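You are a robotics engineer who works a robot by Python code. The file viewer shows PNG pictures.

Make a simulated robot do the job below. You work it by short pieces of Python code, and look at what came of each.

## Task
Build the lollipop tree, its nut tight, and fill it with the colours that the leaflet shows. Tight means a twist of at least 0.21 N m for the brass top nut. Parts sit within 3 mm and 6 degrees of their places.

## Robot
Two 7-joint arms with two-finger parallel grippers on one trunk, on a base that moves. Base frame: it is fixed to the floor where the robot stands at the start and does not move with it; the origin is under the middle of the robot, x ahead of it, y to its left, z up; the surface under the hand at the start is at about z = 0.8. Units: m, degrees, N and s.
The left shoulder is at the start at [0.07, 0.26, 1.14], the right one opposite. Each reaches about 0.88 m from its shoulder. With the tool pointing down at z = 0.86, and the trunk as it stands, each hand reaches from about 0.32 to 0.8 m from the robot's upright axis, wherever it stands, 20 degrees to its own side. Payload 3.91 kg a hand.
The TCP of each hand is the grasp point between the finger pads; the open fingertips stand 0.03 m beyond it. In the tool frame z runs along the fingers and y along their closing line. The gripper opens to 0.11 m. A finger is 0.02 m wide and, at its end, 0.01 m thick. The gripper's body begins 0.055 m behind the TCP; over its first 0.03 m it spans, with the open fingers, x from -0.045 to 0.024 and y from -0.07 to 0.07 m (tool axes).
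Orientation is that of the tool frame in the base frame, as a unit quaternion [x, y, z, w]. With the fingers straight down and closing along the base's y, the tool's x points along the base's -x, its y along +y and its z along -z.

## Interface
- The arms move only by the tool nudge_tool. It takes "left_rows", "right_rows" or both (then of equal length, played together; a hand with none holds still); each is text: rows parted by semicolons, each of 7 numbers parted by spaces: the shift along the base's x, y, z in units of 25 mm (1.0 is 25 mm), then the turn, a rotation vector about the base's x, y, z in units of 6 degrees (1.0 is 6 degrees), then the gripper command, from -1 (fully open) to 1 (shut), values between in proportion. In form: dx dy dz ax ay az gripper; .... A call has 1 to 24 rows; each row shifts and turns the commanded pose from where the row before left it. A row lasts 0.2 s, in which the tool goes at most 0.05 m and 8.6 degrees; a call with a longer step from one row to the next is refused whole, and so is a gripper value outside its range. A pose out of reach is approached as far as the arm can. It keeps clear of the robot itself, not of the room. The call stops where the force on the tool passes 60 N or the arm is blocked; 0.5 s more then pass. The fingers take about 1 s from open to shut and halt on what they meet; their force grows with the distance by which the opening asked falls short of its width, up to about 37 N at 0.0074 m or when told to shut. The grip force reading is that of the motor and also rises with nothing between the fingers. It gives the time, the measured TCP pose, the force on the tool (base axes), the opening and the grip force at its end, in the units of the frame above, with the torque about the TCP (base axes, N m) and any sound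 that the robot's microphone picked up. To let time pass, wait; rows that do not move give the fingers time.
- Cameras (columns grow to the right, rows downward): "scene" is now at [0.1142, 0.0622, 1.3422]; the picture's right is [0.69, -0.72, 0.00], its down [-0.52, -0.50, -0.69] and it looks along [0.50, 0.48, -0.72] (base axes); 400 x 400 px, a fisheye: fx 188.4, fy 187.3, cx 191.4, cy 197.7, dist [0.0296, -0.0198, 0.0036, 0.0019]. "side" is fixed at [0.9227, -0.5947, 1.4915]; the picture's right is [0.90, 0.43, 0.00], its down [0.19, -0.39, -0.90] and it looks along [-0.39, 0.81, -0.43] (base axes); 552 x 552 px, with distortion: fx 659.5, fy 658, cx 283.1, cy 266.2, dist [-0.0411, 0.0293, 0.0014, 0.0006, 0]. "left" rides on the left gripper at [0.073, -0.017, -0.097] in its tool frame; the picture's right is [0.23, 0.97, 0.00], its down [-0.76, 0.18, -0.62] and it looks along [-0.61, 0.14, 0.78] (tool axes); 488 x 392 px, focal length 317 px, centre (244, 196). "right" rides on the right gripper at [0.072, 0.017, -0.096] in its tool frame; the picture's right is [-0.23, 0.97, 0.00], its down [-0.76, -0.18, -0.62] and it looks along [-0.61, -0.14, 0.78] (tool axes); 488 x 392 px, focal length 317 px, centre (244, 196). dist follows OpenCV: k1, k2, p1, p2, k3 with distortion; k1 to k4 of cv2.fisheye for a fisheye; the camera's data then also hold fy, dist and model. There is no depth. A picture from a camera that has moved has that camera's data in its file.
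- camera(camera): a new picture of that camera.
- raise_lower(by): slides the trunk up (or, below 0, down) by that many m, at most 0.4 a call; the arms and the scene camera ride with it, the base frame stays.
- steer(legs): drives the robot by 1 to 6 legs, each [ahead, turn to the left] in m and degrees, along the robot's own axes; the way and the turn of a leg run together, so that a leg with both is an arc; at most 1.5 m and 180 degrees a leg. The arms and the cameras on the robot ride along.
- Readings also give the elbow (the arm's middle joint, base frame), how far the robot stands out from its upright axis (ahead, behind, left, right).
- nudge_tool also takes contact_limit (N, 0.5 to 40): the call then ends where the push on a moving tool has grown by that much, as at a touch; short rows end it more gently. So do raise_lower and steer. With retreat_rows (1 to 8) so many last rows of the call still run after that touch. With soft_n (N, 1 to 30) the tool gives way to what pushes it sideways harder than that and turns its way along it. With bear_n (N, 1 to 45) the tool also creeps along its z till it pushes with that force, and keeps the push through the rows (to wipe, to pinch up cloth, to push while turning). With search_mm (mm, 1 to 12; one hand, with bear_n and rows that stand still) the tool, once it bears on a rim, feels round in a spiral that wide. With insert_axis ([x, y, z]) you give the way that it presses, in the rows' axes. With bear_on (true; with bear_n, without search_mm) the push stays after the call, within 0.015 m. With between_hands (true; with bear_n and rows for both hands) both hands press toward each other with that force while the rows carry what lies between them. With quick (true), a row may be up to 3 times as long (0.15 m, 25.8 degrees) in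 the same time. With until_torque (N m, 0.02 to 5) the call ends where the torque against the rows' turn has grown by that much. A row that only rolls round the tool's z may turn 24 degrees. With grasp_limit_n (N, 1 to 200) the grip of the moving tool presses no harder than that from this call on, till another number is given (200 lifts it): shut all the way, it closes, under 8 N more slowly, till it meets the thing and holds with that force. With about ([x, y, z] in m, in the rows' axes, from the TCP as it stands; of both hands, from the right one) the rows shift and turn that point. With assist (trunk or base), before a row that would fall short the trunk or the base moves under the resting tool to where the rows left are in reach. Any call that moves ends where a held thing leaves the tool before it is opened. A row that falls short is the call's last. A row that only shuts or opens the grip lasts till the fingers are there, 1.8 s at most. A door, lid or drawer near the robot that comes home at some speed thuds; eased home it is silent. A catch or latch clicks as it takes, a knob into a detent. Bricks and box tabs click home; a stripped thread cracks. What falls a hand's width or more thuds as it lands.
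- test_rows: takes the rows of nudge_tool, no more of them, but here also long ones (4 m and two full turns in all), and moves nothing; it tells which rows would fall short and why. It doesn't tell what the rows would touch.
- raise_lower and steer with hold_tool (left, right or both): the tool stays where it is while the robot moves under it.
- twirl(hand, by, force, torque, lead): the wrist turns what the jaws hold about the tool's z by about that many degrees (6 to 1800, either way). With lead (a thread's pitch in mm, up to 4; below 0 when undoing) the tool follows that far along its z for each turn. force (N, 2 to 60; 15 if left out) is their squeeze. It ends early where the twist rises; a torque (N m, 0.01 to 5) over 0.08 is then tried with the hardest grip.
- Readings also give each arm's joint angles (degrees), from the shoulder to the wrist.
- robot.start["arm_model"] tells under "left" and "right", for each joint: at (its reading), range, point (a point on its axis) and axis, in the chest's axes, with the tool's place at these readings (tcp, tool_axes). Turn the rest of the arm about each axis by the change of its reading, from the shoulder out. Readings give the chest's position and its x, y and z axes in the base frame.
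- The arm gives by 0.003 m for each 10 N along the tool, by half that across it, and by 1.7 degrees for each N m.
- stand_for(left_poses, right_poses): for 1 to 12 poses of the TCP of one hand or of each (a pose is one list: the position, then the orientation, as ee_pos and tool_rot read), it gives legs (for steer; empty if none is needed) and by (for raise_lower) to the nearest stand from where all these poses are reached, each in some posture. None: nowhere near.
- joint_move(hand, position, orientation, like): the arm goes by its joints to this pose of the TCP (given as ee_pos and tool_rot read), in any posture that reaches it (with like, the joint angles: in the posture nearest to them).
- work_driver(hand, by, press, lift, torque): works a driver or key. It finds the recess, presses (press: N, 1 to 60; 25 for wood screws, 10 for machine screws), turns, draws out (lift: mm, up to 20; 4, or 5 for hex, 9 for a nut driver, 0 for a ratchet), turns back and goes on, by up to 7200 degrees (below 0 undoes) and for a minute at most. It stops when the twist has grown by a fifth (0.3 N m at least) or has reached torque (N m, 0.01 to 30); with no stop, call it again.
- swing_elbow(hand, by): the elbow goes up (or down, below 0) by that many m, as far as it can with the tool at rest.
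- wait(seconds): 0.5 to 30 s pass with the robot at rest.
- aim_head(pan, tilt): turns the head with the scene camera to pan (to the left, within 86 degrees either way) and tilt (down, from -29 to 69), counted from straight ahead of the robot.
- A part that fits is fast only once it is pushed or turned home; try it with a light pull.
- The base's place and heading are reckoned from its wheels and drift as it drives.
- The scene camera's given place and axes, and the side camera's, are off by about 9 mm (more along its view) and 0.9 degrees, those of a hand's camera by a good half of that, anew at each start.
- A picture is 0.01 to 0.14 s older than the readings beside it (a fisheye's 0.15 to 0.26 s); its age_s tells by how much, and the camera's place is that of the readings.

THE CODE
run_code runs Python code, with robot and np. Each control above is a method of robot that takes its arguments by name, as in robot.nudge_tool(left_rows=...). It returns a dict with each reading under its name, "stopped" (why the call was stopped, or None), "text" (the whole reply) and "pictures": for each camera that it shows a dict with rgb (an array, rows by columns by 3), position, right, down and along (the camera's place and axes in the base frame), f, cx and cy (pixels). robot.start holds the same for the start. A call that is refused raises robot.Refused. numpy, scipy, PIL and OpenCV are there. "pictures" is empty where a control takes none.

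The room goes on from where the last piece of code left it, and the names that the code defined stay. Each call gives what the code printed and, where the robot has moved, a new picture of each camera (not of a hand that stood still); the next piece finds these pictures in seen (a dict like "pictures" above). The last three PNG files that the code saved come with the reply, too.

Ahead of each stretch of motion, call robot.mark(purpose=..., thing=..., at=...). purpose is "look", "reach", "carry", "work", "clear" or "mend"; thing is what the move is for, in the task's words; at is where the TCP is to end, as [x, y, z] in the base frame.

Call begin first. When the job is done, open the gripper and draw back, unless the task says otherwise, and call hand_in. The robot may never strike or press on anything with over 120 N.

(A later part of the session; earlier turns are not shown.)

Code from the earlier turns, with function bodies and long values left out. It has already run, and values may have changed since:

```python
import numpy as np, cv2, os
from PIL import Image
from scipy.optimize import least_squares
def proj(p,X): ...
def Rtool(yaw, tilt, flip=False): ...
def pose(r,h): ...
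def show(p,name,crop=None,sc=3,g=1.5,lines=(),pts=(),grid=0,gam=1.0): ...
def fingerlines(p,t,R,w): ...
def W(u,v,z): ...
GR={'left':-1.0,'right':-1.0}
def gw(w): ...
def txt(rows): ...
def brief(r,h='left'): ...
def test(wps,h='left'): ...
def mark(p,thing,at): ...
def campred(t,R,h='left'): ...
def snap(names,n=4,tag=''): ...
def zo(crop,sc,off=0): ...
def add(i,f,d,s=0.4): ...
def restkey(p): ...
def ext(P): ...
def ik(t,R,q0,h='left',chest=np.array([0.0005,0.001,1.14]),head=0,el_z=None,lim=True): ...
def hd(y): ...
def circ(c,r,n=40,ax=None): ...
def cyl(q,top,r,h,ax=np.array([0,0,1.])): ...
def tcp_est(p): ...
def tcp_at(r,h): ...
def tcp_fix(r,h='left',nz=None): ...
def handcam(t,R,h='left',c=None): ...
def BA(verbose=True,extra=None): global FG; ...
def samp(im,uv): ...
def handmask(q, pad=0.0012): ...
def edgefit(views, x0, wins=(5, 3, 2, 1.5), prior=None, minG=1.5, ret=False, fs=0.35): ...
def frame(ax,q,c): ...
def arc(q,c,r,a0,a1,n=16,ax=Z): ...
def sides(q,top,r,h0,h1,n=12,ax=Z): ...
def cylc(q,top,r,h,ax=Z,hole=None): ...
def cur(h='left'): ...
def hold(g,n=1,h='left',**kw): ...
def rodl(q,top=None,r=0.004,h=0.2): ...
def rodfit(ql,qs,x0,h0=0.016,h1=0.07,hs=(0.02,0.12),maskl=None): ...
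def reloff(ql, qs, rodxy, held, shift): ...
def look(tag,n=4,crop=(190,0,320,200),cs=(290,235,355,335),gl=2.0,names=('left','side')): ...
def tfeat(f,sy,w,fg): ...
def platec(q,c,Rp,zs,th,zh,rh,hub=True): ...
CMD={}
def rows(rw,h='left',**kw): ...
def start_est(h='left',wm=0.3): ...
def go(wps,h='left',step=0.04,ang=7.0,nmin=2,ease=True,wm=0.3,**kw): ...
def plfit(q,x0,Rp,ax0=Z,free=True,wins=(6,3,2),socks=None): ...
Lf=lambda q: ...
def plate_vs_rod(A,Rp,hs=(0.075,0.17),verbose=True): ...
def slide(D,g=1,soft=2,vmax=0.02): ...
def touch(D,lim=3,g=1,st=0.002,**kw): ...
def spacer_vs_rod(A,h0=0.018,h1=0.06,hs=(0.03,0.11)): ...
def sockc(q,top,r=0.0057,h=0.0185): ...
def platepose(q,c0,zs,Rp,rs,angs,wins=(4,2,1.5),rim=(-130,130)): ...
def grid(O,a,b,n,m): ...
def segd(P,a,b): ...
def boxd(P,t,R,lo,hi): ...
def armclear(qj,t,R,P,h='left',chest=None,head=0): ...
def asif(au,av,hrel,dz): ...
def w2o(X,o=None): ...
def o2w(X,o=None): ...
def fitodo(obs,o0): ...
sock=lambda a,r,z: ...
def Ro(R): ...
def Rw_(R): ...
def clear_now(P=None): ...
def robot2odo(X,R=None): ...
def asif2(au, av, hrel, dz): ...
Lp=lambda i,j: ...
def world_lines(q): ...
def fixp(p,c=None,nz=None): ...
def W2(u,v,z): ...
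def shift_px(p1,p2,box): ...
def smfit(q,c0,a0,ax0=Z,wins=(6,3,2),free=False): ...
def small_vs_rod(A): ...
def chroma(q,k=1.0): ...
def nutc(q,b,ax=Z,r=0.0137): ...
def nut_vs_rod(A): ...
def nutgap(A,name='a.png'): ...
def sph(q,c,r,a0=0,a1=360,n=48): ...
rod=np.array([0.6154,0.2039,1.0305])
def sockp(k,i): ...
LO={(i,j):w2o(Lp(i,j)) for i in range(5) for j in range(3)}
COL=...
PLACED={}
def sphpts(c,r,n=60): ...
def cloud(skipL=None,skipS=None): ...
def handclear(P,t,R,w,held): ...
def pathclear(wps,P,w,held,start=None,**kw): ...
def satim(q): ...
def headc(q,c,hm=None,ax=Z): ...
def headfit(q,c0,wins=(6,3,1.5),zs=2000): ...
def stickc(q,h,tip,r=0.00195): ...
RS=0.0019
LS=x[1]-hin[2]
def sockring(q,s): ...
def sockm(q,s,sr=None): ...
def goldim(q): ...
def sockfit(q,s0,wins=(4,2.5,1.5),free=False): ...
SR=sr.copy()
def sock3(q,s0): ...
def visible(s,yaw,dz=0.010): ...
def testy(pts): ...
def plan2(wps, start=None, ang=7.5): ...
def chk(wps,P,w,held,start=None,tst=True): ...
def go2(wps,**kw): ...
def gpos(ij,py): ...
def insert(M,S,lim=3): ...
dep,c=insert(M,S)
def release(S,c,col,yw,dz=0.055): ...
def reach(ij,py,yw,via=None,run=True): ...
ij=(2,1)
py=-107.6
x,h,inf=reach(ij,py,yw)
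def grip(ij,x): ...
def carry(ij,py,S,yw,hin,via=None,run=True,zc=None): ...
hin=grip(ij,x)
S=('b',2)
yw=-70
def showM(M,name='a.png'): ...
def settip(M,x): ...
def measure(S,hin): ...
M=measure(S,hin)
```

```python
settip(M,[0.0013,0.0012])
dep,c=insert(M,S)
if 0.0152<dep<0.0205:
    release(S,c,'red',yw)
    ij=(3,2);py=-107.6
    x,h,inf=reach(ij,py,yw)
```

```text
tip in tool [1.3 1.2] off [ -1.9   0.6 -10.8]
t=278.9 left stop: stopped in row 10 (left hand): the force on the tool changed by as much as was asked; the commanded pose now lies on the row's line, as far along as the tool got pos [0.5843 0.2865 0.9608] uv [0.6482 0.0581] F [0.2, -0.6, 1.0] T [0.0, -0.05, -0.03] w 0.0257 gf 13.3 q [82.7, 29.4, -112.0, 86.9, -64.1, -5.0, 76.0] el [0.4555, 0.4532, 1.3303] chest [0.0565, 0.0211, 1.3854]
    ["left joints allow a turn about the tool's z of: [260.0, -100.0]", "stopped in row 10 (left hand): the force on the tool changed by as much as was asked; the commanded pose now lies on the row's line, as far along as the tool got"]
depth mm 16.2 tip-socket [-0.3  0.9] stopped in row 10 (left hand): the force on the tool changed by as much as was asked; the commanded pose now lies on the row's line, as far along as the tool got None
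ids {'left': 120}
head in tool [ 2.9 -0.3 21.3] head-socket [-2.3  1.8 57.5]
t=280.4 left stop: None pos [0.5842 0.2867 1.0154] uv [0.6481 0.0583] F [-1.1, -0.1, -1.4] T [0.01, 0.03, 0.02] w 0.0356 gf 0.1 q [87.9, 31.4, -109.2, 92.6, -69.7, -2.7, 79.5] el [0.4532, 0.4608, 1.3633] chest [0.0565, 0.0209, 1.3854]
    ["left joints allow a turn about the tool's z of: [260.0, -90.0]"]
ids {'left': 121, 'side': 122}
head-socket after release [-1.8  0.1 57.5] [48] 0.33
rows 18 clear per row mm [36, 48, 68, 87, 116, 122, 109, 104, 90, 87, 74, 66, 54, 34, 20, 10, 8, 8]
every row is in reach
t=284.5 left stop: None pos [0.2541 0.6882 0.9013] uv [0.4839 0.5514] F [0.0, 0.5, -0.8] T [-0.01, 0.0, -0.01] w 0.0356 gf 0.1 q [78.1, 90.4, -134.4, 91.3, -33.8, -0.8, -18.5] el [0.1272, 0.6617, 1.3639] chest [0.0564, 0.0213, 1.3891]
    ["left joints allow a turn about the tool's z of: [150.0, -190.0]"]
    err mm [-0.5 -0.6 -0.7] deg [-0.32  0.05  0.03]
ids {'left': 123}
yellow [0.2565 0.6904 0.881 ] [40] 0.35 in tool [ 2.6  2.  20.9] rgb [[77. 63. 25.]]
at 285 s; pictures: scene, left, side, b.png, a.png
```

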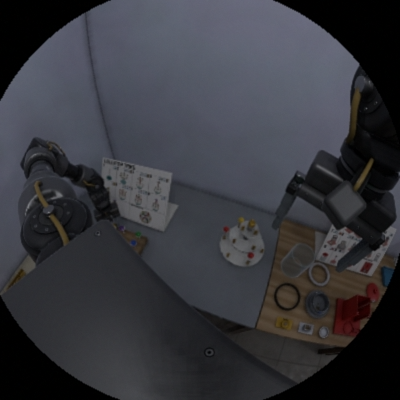

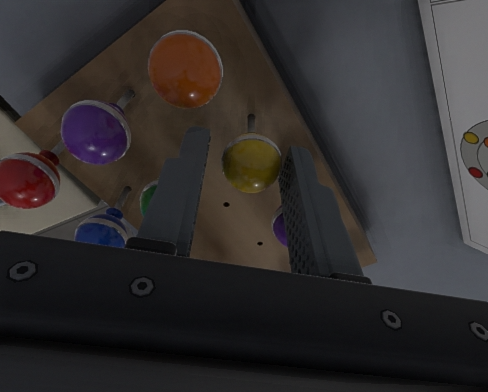

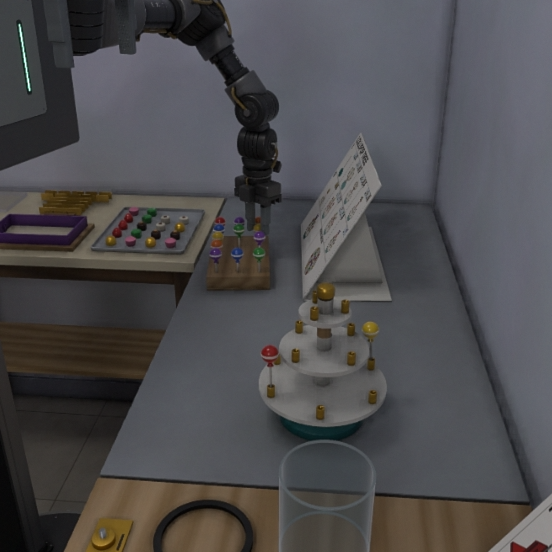

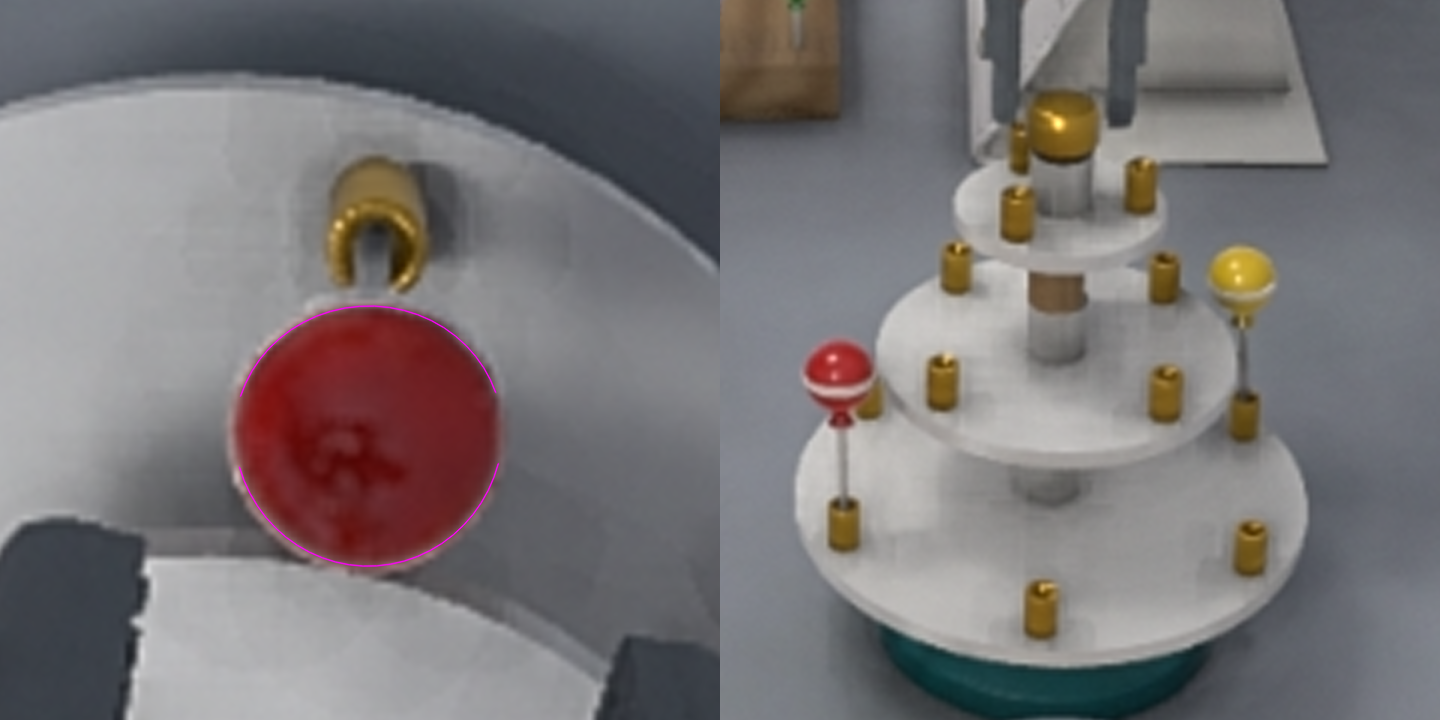

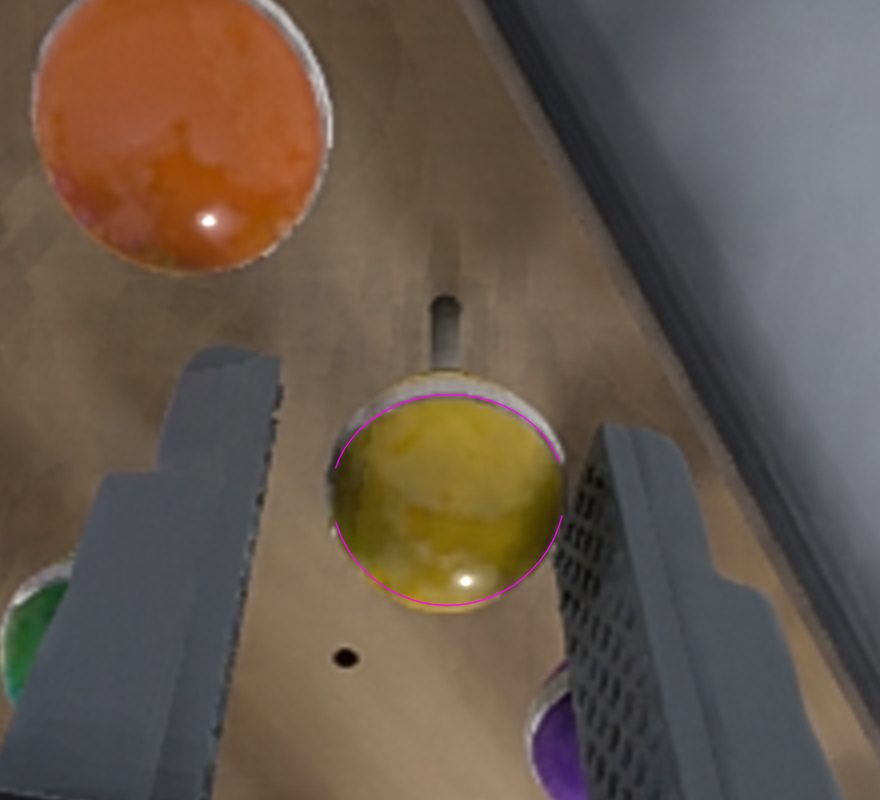

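```python
for k in LO: LO[k][:2]+=[0.001,0.001]
def pol(a,r,z): return np.r_[rod[:2],z]+r*hd(a)
hin=grip(ij,x)
S=('b',5);yw=-70
via=[pol(190,0.125,1.085),pol(252,0.088,1.072)]
carry(ij,py,S,yw,hin,via,run=False)
```

```text
t=286.1 left stop: None pos [0.2546 0.6881 0.9015] uv [0.4843 0.5512] F [1.2, 0.4, 1.5] T [0.08, -0.06, -0.01] w 0.0255 gf 14.0 q [78.1, 90.3, -134.2, 91.6, -34.1, -1.4, -18.4] el [0.1293, 0.6582, 1.3647] chest [0.0565, 0.0214, 1.3891]
    ["left joints allow a turn about the tool's z of: [150.0, -190.0]"]
ids {'left': 124}
gripped, head in tool [ 3.1 -0.6 21.2] [37] 0.32
rows 26 clear per row mm [8, 8, 16, 29, 32, 42, 51, 68, 68, 82, 111, 147, 187, 162, 137, 111, 93, 71, 39, 31, 33, 28, 20, 20, 20, 20]
every row is in reach
at 286 s; pictures: scene, left, side
```

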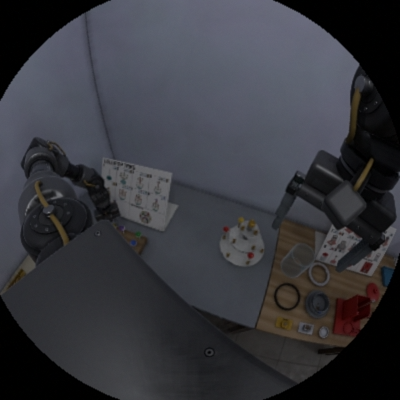

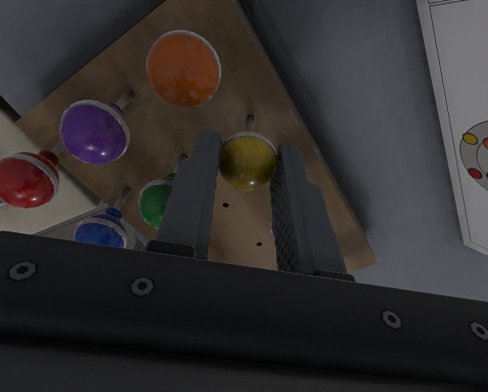

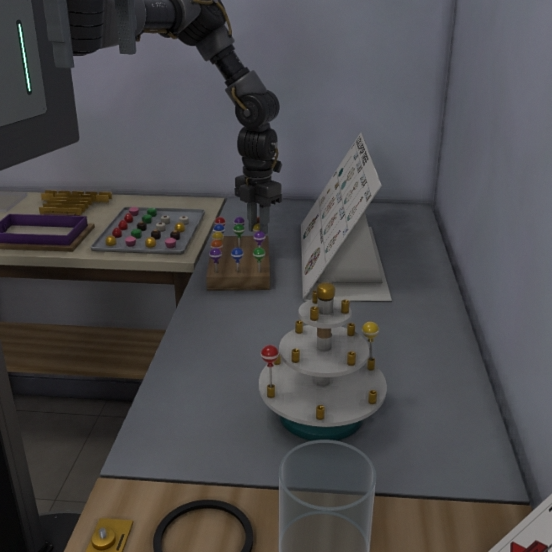

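```python
_plan2=plan2
def plan2(wps,start=None,ang=7.5):
    for f in(1,1.08,1.16,1.25,1.35,1.5):
        o=_plan2([(w[0],w[1],min(0.047,w[2]*f)) for w in wps],start,min(8.2,ang*f))
        if len(o[0])<=24: return o
    return _plan2(wps,start,ang)
M=carry(ij,py,S,yw,hin,via)
```

```text
rows 24 clear per row mm [8, 8, 22, 29, 42, 48, 68, 68, 79, 107, 143, 183, 164, 138, 112, 93, 72, 39, 31, 33, 24, 20, 20, 20]
every row is in reach
t=291.6 left stop: None pos [0.6468 0.1147 0.9867] uv [ 0.6449 -0.1247] F [0.0, -0.3, 0.5] T [0.03, 0.03, 0.01] w 0.0254 gf 13.0 q [87.3, 1.0, -119.8, 63.1, -61.5, 10.6, 84.4] el [0.494, 0.2679, 1.3542] chest [0.0561, 0.02, 1.3883]
    ["left joints allow a turn about the tool's z of: [270.0, -100.0]"]
    err mm [ 1.1 -1.1 -0.3] deg [-0.16 -0.03  0.36]
ids {'left': 125}
head in tool [ 2.7 -0.2 21.2] [33] 0.61
   tip [2.4 1.4] 37 0.11
   tip [2.4 1.4] 36 0.1
   tip [2.4 1.4] 36 0.12
   tip [2.5 1.4] 36 0.12
   tip [2.4 1.4] 35 0.11
socket-model [ 0.5 -1.5  0. ] [30, 18] 0.19
tip in tool [2.4 1.4] off [-0.5  0.5 -9.9]
at 292 s; pictures: scene, left, side, a.png
```

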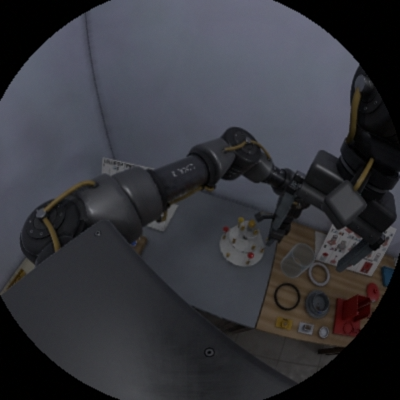

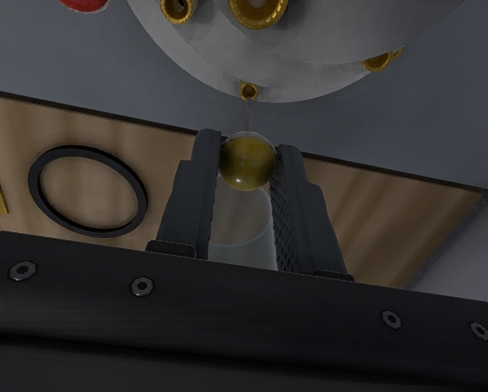

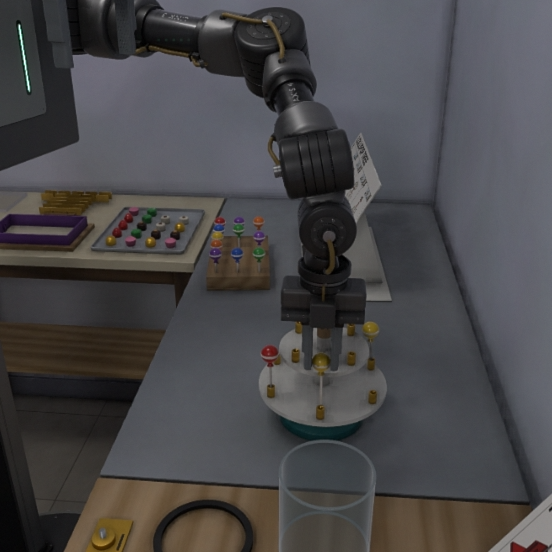

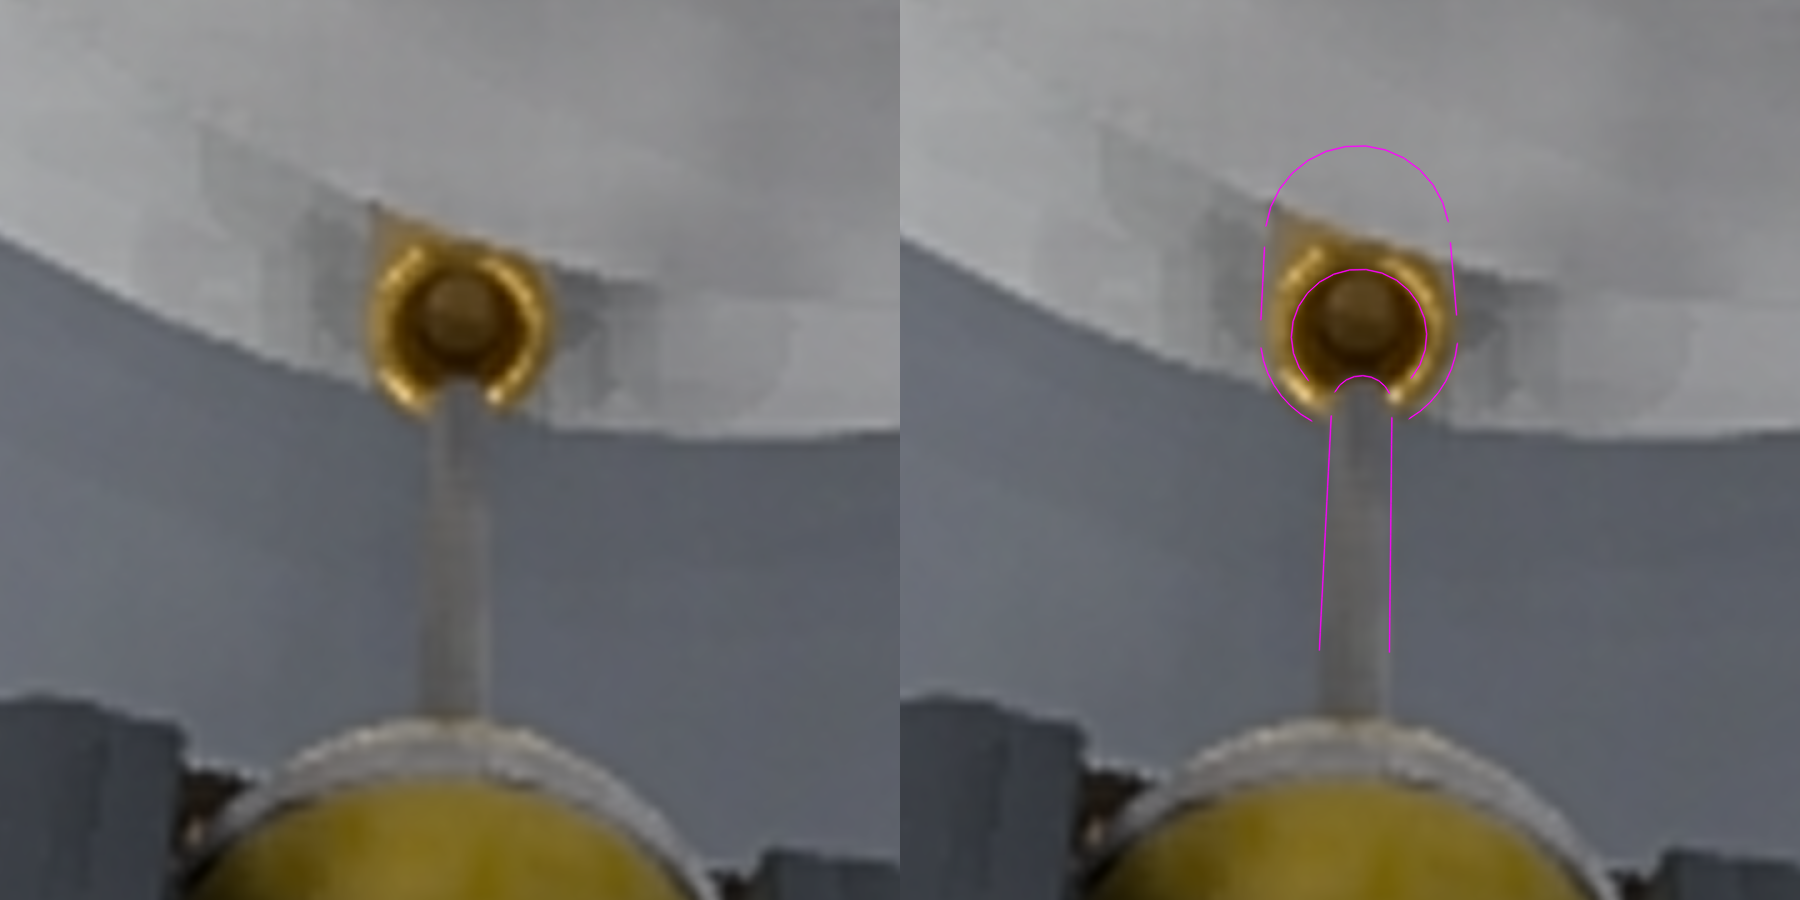

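```python
dep,c=insert(M,S)
if 0.0152<dep<0.0205:
    release(S,c,'yellow',yw)
    ij=(2,0);py=-17.6
    x,h,inf=reach(ij,py,yw,via=[pol(272,0.082,1.068),pol(195,0.095,1.085)])
```

```text
t=294.1 left stop: stopped in row 10 (left hand): the force on the tool changed by as much as was asked; the commanded pose now lies on the row's line, as far along as the tool got pos [0.6451 0.116  0.9598] uv [ 0.6438 -0.1229] F [-0.7, 0.6, 0.3] T [-0.01, -0.03, 0.0] w 0.0254 gf 13.4 q [84.4, 0.1, -120.8, 59.8, -60.0, 10.0, 82.8] el [0.4973, 0.2647, 1.3354] chest [0.0563, 0.0204, 1.3883]
    ["left joints allow a turn about the tool's z of: [270.0, -110.0]", "stopped in row 10 (left hand): the force on the tool changed by as much as was asked; the commanded pose now lies on the row's line, as far along as the tool got"]
depth mm 17.2 tip-socket [-0.6  0.7] stopped in row 10 (left hand): the force on the tool changed by as much as was asked; the commanded pose now lies on the row's line, as far along as the tool got None
ids {'left': 126}
head in tool [ 3.1 -0.4 21.2] head-socket [-2.5  1.1 56.6]
t=295.6 left stop: None pos [0.6443 0.1158 1.0158] uv [ 0.643  -0.1228] F [-0.4, 0.3, -0.4] T [0.03, -0.04, 0.01] w 0.0354 gf 0.1 q [89.9, 2.7, -116.9, 66.9, -64.8, 10.1, 85.4] el [0.5004, 0.282, 1.3733] chest [0.0562, 0.0202, 1.3883]
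    ["left joints allow a turn about the tool's z of: [270.0, -100.0]"]
ids {'left': 127, 'side': 128}
head-socket after release [-2.  -3.  56.6] [48] 0.42
rows 22 clear per row mm [37, 41, 30, 30, 43, 66, 90, 125, 162, 190, 173, 137, 110, 94, 82, 69, 55, 36, 22, 12, 10, 10]
every row is in reach
t=301.1 left stop: None pos [0.1908 0.6068 0.9024] uv [0.3956 0.4981] F [0.1, -0.1, -0.9] T [-0.03, -0.01, 0.01] w 0.0354 gf 0.0 q [69.6, 96.1, -133.5, 110.7, -27.3, -16.5, 74.5] el [0.0873, 0.66, 1.375] chest [0.0564, 0.021, 1.3865]
    ["left joints allow a turn about the tool's z of: [240.0, -100.0]"]
    err mm [-0.2 -0.5  0.4] deg [ 0.11 -0.02 -0.12]
ids {'left': 129}
yellow [0.1877 0.6063 0.881 ] [47] 0.55 in tool [ 2.7 -1.3 22. ] rgb [[84. 72. 32.]]
at 301 s; pictures: scene, left, side, b.png, a.png
```

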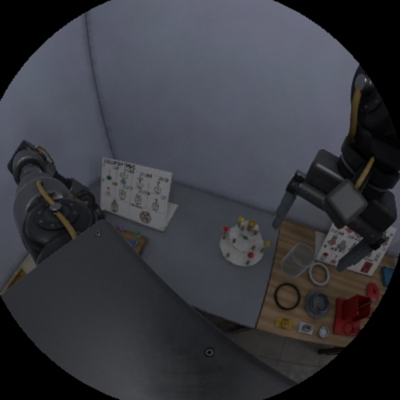

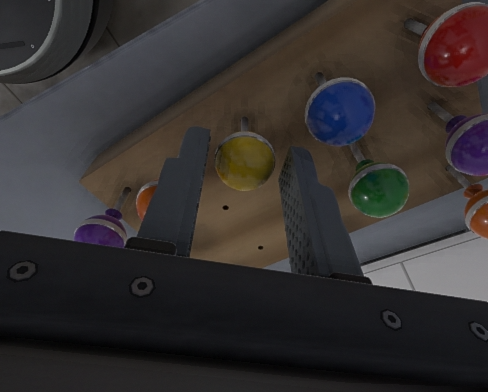

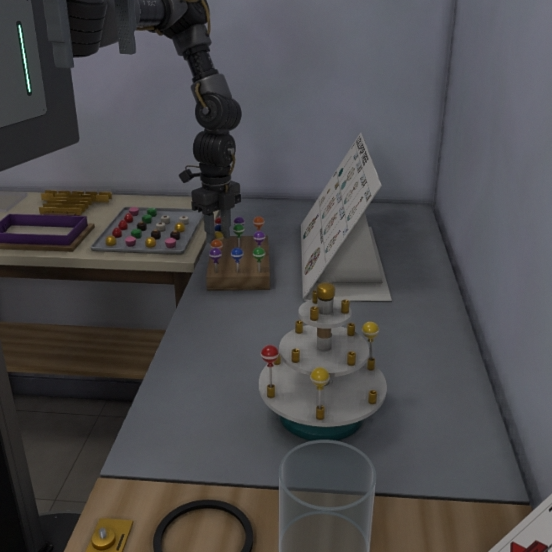

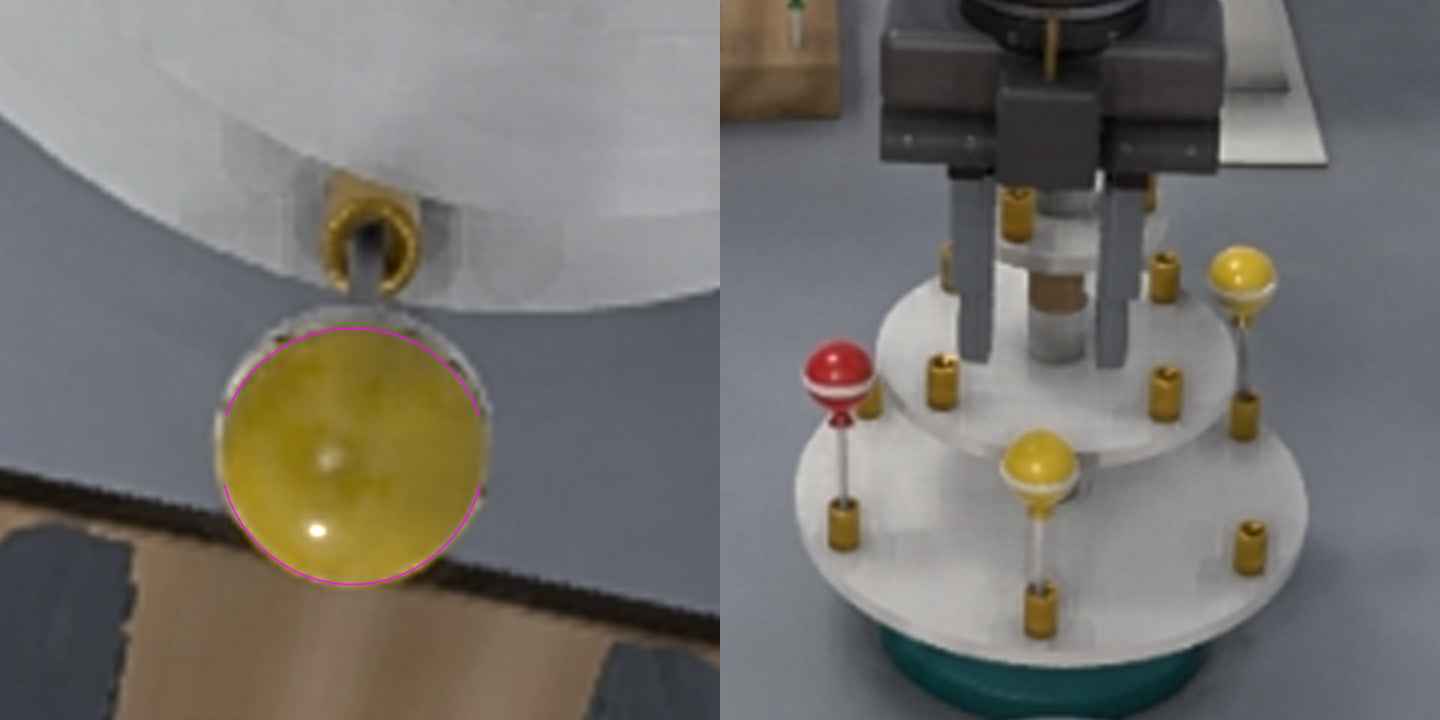

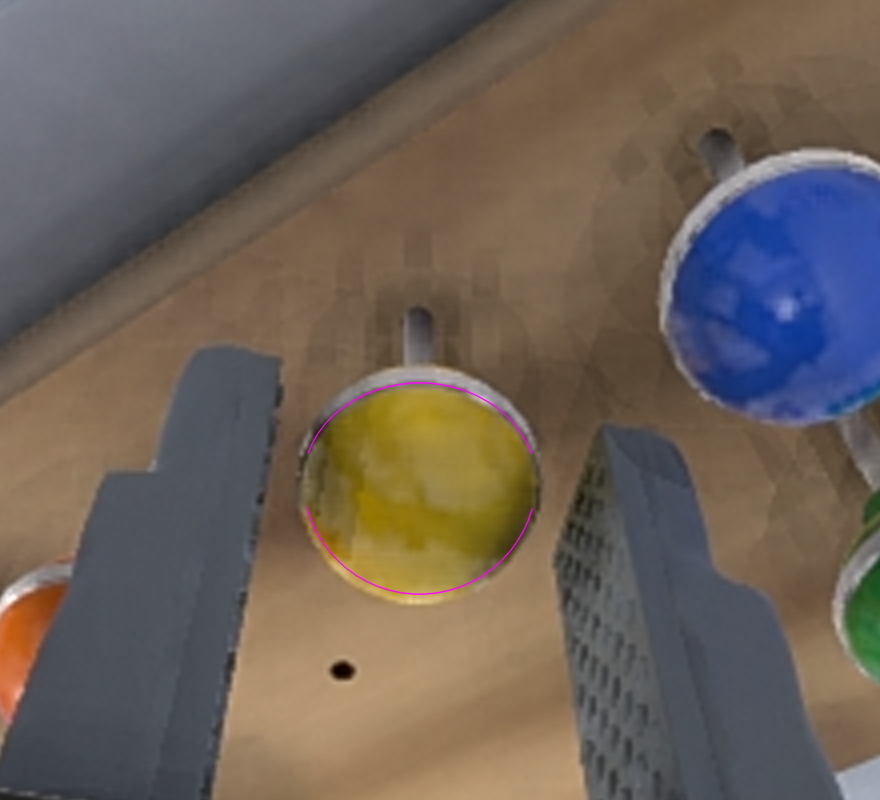

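```python
hin=grip(ij,x)
S=('b',3);yw=-10
M=carry(ij,py,S,yw,hin)
```

```text
t=302.7 left stop: None pos [0.1912 0.6064 0.9028] uv [0.3958 0.4976] F [0.3, 0.8, 0.9] T [0.03, -0.06, 0.01] w 0.0257 gf 14.0 q [69.6, 96.1, -133.4, 110.8, -27.4, -16.5, 74.5] el [0.0863, 0.659, 1.3757] chest [0.0563, 0.0208, 1.3865]
    ["left joints allow a turn about the tool's z of: [240.0, -100.0]"]
ids {'left': 130}
gripped, head in tool [ 1.1 -0.2 22.5] [36] 0.24
rows 21 clear per row mm [11, 11, 17, 32, 33, 44, 51, 63, 67, 90, 124, 165, 155, 121, 93, 66, 40, 18, 16, 16, 16]
every row is in reach
t=307.4 left stop: None pos [0.5281 0.2177 0.9887] uv [0.571 0.014] F [-0.2, -0.3, -0.2] T [0.0, 0.0, -0.01] w 0.0255 gf 14.0 q [84.9, 24.9, -111.7, 101.9, -67.6, -9.1, 154.5] el [0.4711, 0.4243, 1.3493] chest [0.0555, 0.0199, 1.392]
    ["left joints allow a turn about the tool's z of: [330.0, -20.0]"]
    err mm [ 0.3 -1.3  0.4] deg [0.02 0.23 0.02]
ids {'left': 131}
head in tool [ 0.6  0.1 22.5] [38] 0.24
   tip [-0.   1.1] 24 0.17
   tip [-1.5  1.4] 22 0.16
   tip [-1.7  1.4] 20 0.13
   tip [-3.9  0.6] 37 0.39
   tip [-0.4 -0.3] 39 0.53
socket-model [-0.3 -1.6  0. ] [39, 18] 0.28
tip in tool [-0.   1.1] off [ -1.1  -0.7 -11.5]
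at 307 s; pictures: scene, left, side, a.png
```

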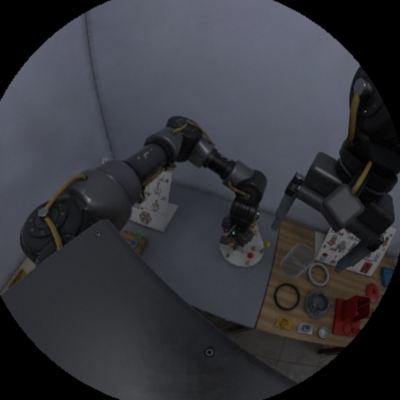

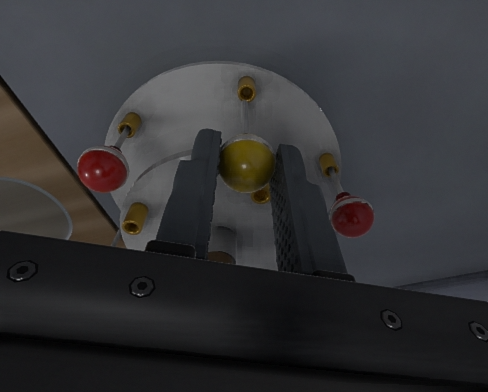

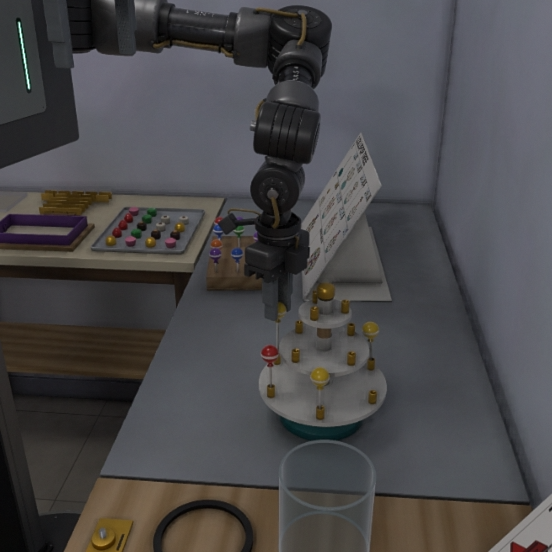

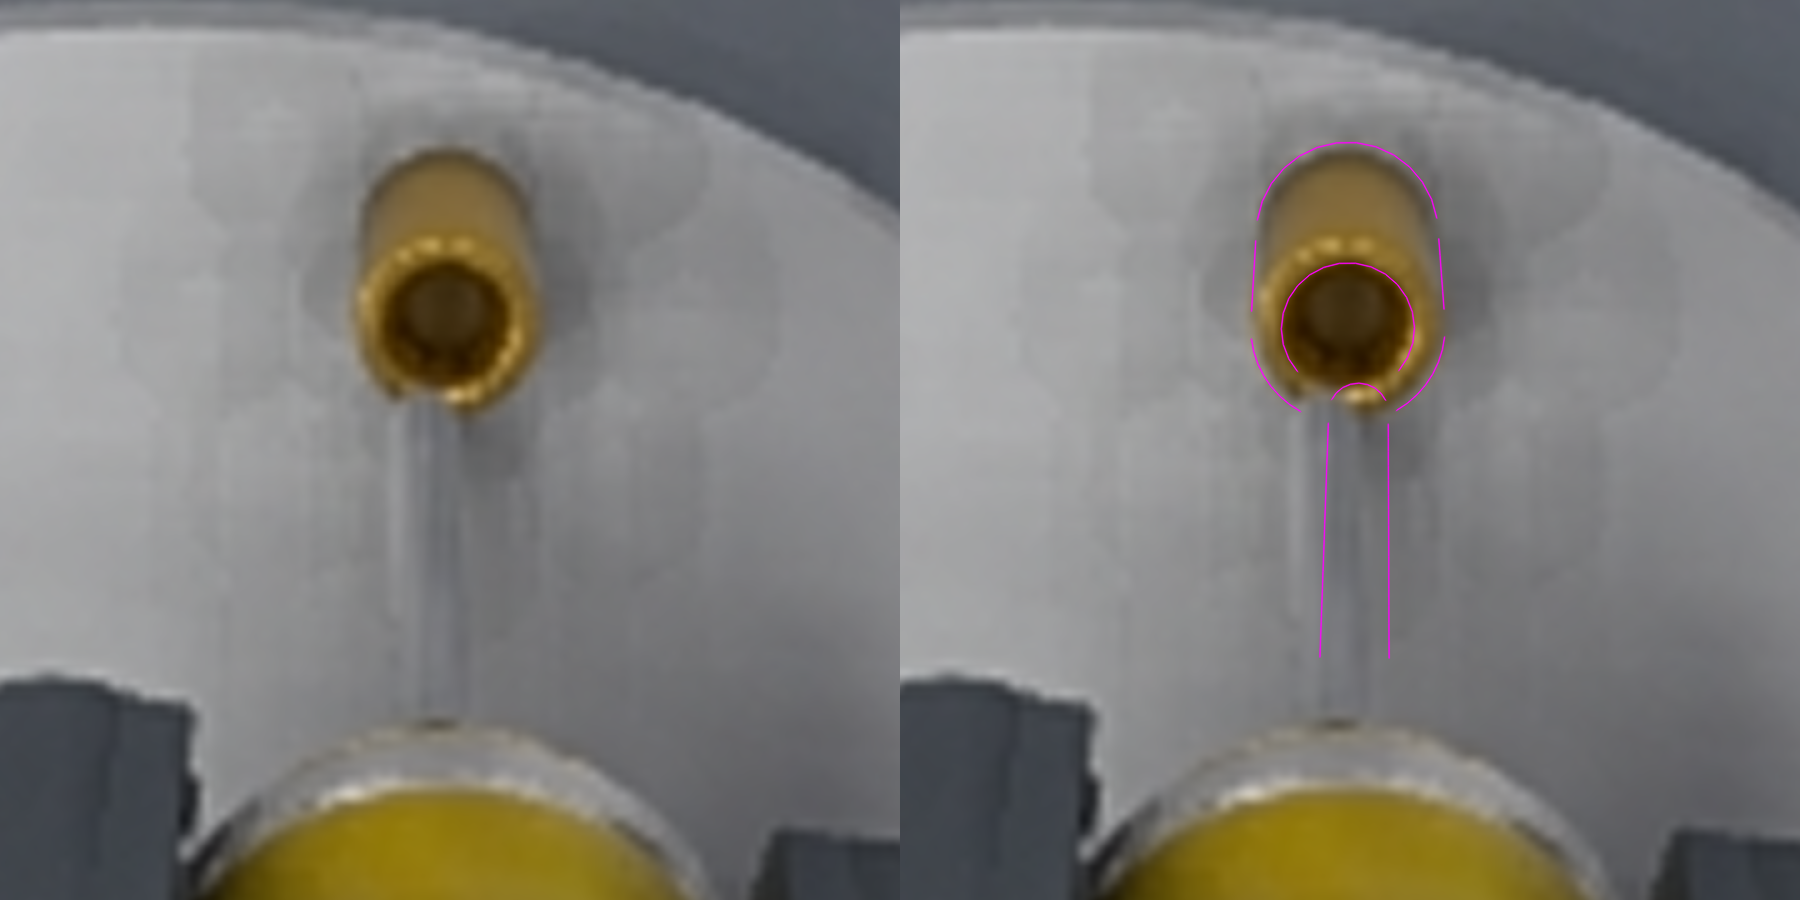

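```python
def nudgetip(M,du,dv):
    u=proj(M['q'],M['tip']).reshape(-1)+[du,dv]
    x=least_squares(lambda x:proj(M['q'],M['tipf'](x)).reshape(-1)-u,M['x'],x_scale=0.001).x;settip(M,x)
nudgetip(M,-3.3,0.8)
```

```text
tip in tool [-1.  -0.8] off [ -1.7   1.4 -11.5]
at 307 s; pictures: a.png
```

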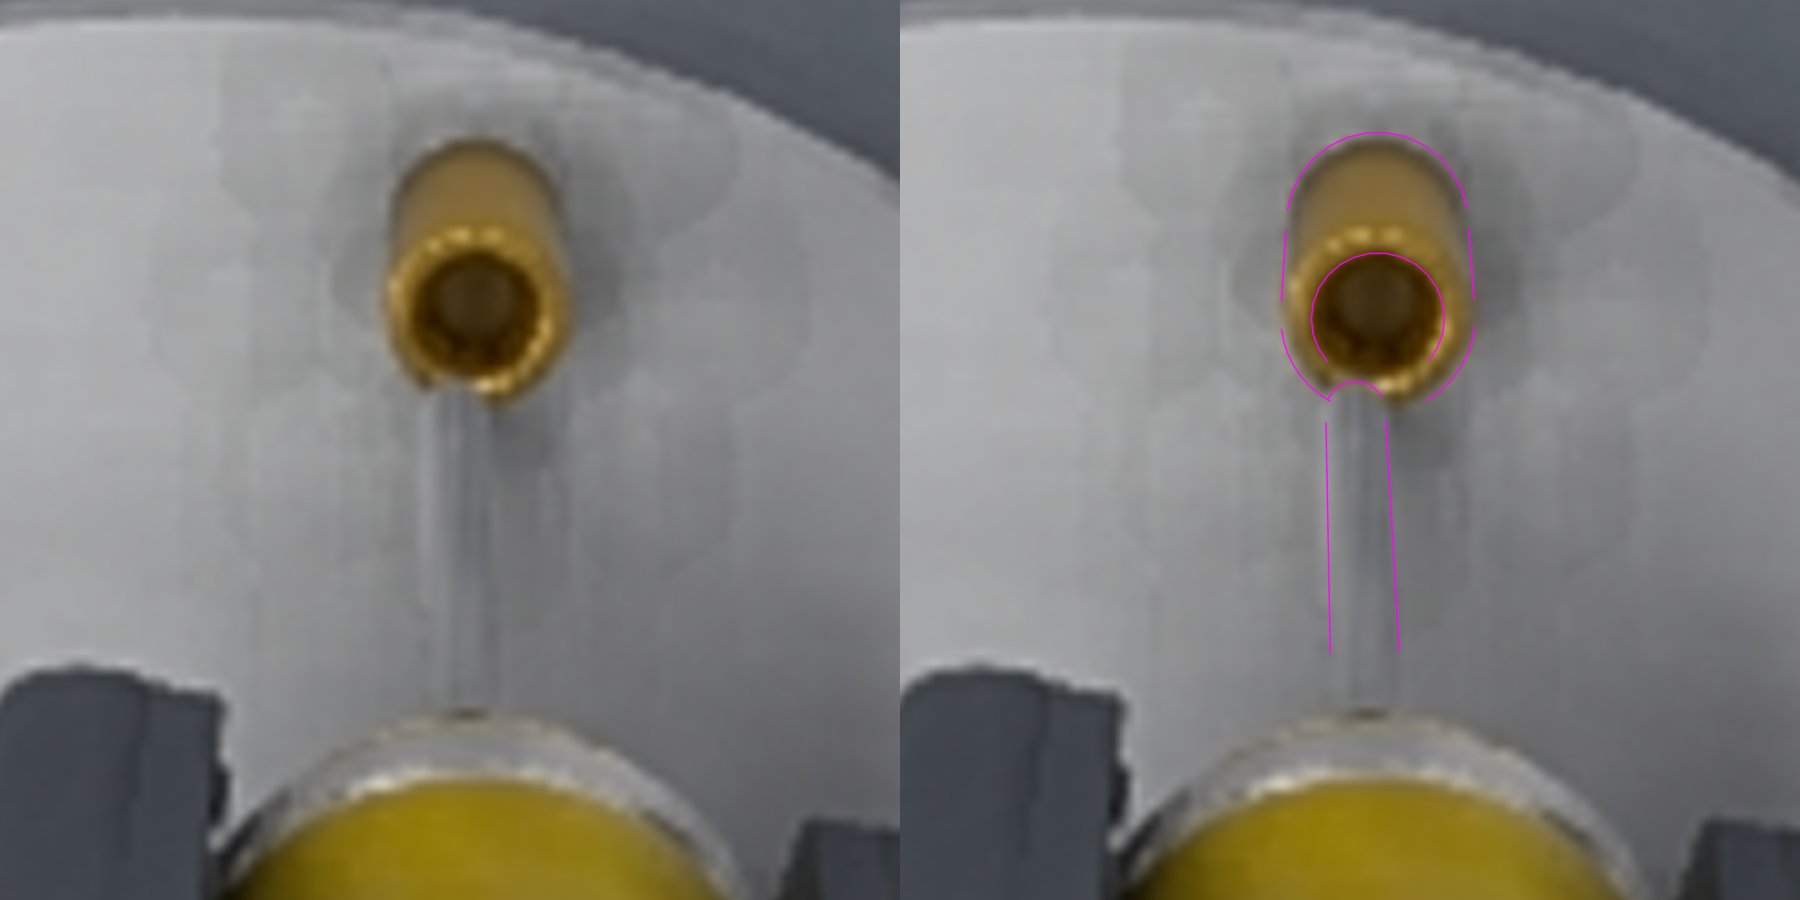

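```python
dep,c=insert(M,S)
if 0.0150<dep<0.0205:
    release(S,c,'yellow',yw)
    ij=(4,0);py=-17.6
    x,h,inf=reach(ij,py,yw)
```

```text
t=310.1 left stop: stopped in row 11 (left hand): the force on the tool changed by as much as was asked; the commanded pose now lies on the row's line, as far along as the tool got pos [0.5276 0.2206 0.9609] uv [0.5716 0.0169] F [0.4, 0.1, -0.1] T [0.0, 0.03, 0.02] w 0.0255 gf 13.7 q [81.6, 24.4, -112.4, 98.7, -65.6, -11.0, 151.9] el [0.468, 0.4206, 1.3294] chest [0.0554, 0.0202, 1.3919]
    ["left joints allow a turn about the tool's z of: [330.0, -20.0]", "stopped in row 11 (left hand): the force on the tool changed by as much as was asked; the commanded pose now lies on the row's line, as far along as the tool got"]
depth mm 17.4 tip-socket [1.3 1.3] stopped in row 11 (left hand): the force on the tool changed by as much as was asked; the commanded pose now lies on the row's line, as far along as the tool got None
ids {'left': 132}
head in tool [ 0.5 -0.1 22.5] head-socket [ 0.4  2.1 56.4]
t=311.6 left stop: None pos [0.5275 0.218  1.0151] uv [0.5706 0.0145] F [-0.4, -0.4, 0.2] T [0.0, -0.02, -0.01] w 0.0355 gf 0.1 q [87.0, 26.1, -109.1, 105.1, -70.8, -7.8, 156.7] el [0.4704, 0.4311, 1.3618] chest [0.0553, 0.0199, 1.3919]
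    ["left joints allow a turn about the tool's z of: [340.0, -10.0]"]
ids {'left': 133, 'side': 134}
head-socket after release [ 3.1  4.4 56.4] [43] 0.26
rows 20 clear per row mm [36, 49, 67, 85, 114, 151, 152, 122, 101, 94, 88, 81, 73, 65, 53, 33, 20, 10, 7, 7]
every row is in reach
t=316.0 left stop: None pos [0.1519 0.6908 0.9014] uv [0.3894 0.5905] F [0.7, -0.8, 0.1] T [-0.02, -0.02, -0.03] w 0.0355 gf 0.0 q [81.8, 102.0, -144.4, 95.8, -27.4, -3.9, 62.1] el [0.0469, 0.6548, 1.3774] chest [0.0571, 0.0204, 1.3925]
    ["left joints allow a turn about the tool's z of: [240.0, -110.0]"]
    err mm [ 1.5  2.  -0.6] deg [ 0.34 -0.05  0.24]
ids {'left': 135}
red [0.1487 0.6897 0.881 ] [47] 0.27 in tool [ 2.6 -1.4 20.2] rgb [[69. 27. 29.]]
at 316 s; pictures: scene, left, side, b.png, a.png
```

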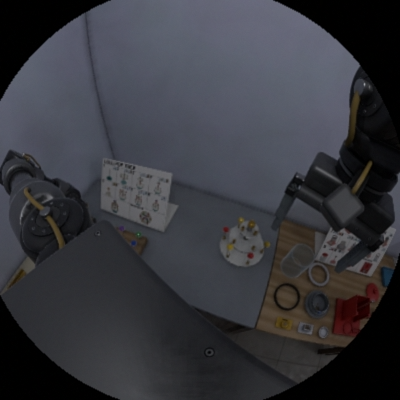

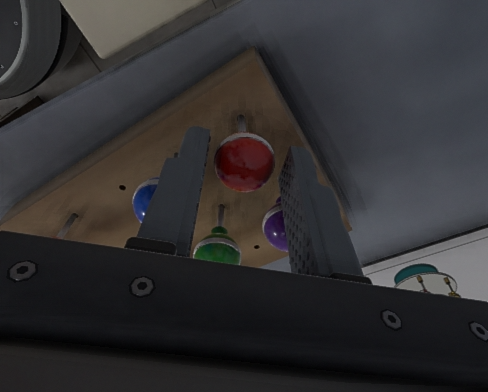

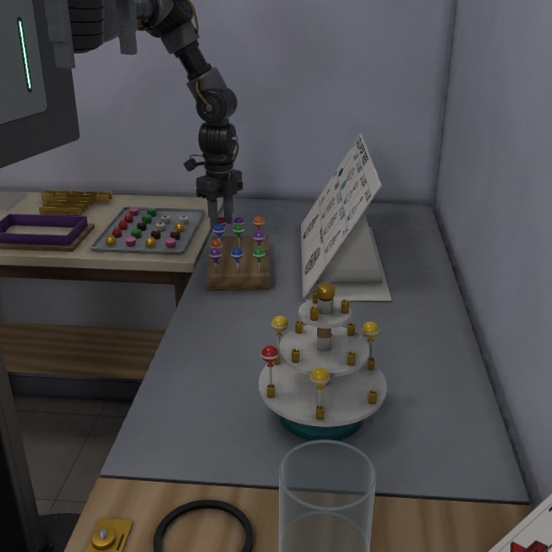

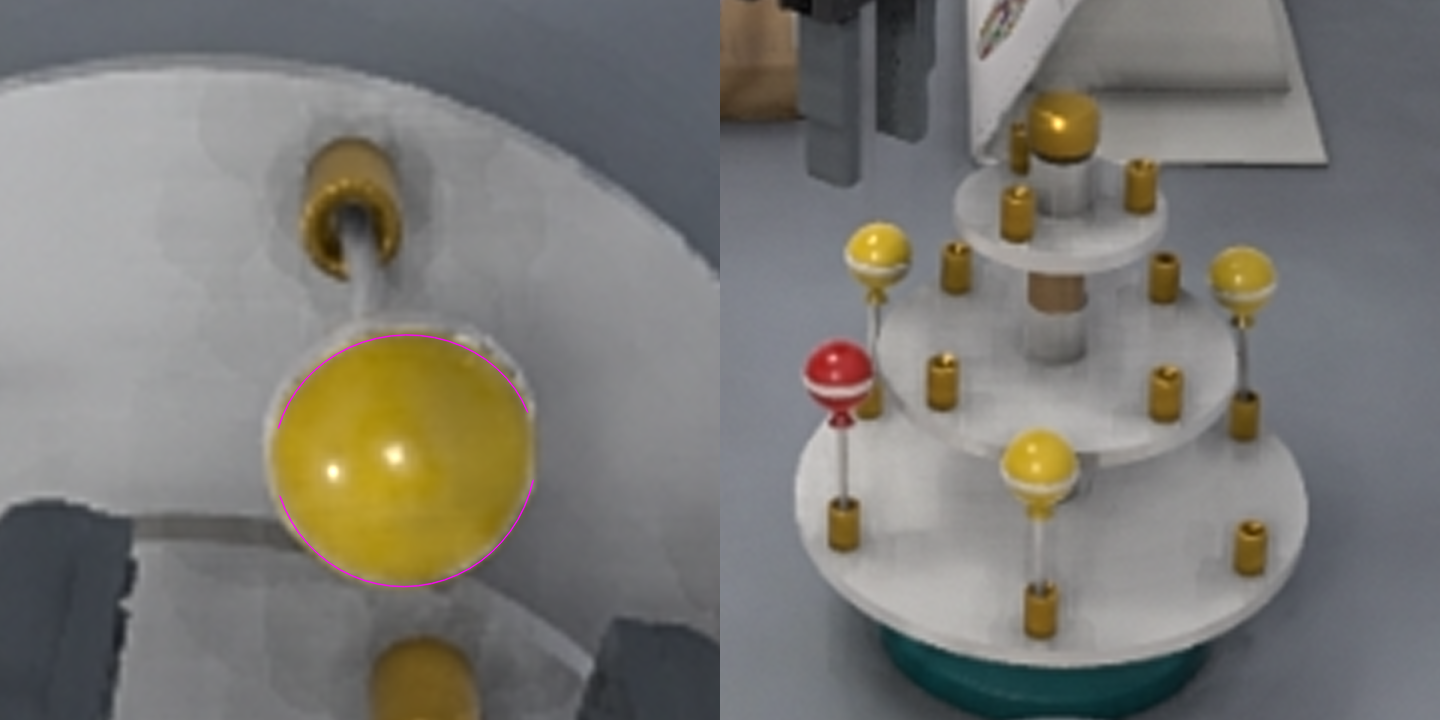

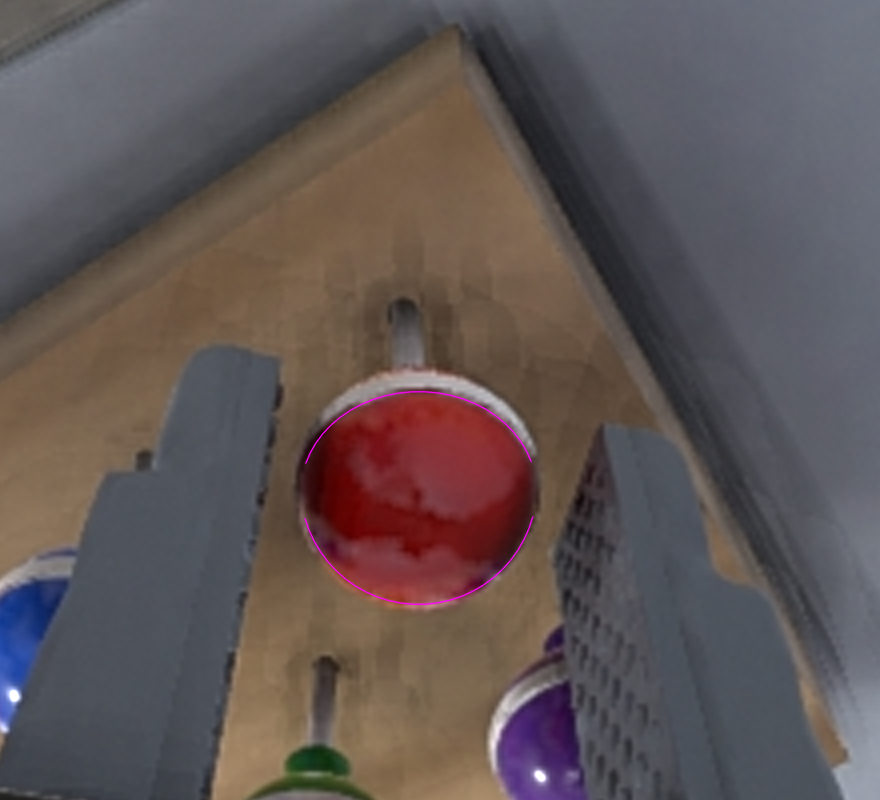

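```python
hin=grip(ij,x)
S=('b',0);yw=-10
via=[pol(100,0.125,1.085),pol(28,0.09,1.074)]
M=carry(ij,py,S,yw,hin,via)
```

```text
t=317.1 left stop: None pos [0.152  0.6892 0.9017] uv [0.3889 0.589 ] F [-0.1, 0.2, 0.4] T [-0.01, 0.02, -0.03] w 0.0257 gf 13.6 q [81.7, 102.0, -144.2, 95.9, -27.7, -3.7, 61.9] el [0.0469, 0.6548, 1.3774] chest [0.056, 0.0215, 1.3933]
    ["left joints allow a turn about the tool's z of: [240.0, -110.0]"]
ids {'left': 136}
gripped, head in tool [ 2.4 -0.2 20.8] [39] 0.41
rows 27 clear per row mm [8, 8, 15, 29, 31, 42, 53, 73, 78, 77, 78, 95, 123, 142, 148, 113, 78, 53, 47, 34, 32, 36, 28, 20, 20, 20, 20]
every row is in reach
t=323.6 left stop: None pos [0.7065 0.1848 0.988 ] uv [ 0.7258 -0.0807] F [0.6, 0.2, 2.4] T [0.02, -0.02, -0.01] w 0.025 gf 13.7 q [83.6, 0.7, -118.7, 39.3, -65.7, 17.1, 122.9] el [0.493, 0.271, 1.3327] chest [0.0553, 0.0208, 1.3903]
    ["left joints allow a turn about the tool's z of: [320.0, -90.0]"]
    err mm [ 0.4 -1.4  1.4] deg [ 0.09 -0.24  0.13]
ids {'left': 137}
head in tool [ 1.7 -2.2 20.8] [10] 0.12
   tip [1.6 0.4] 28 0.25
   tip [-3.2  3.8] 33 0.29
   tip [-0.5 -0.7] 25 0.24
   tip [1.6 3.3] 30 0.38
   tip [ 1.4 -1. ] 26 0.28
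socket-model [-0.6 -1.4  0. ] [18, 16] 0.14
tip in tool [1.6 0.4] off [ -1.3   0.7 -11.1]
at 324 s; pictures: scene, left, side, a.png
```

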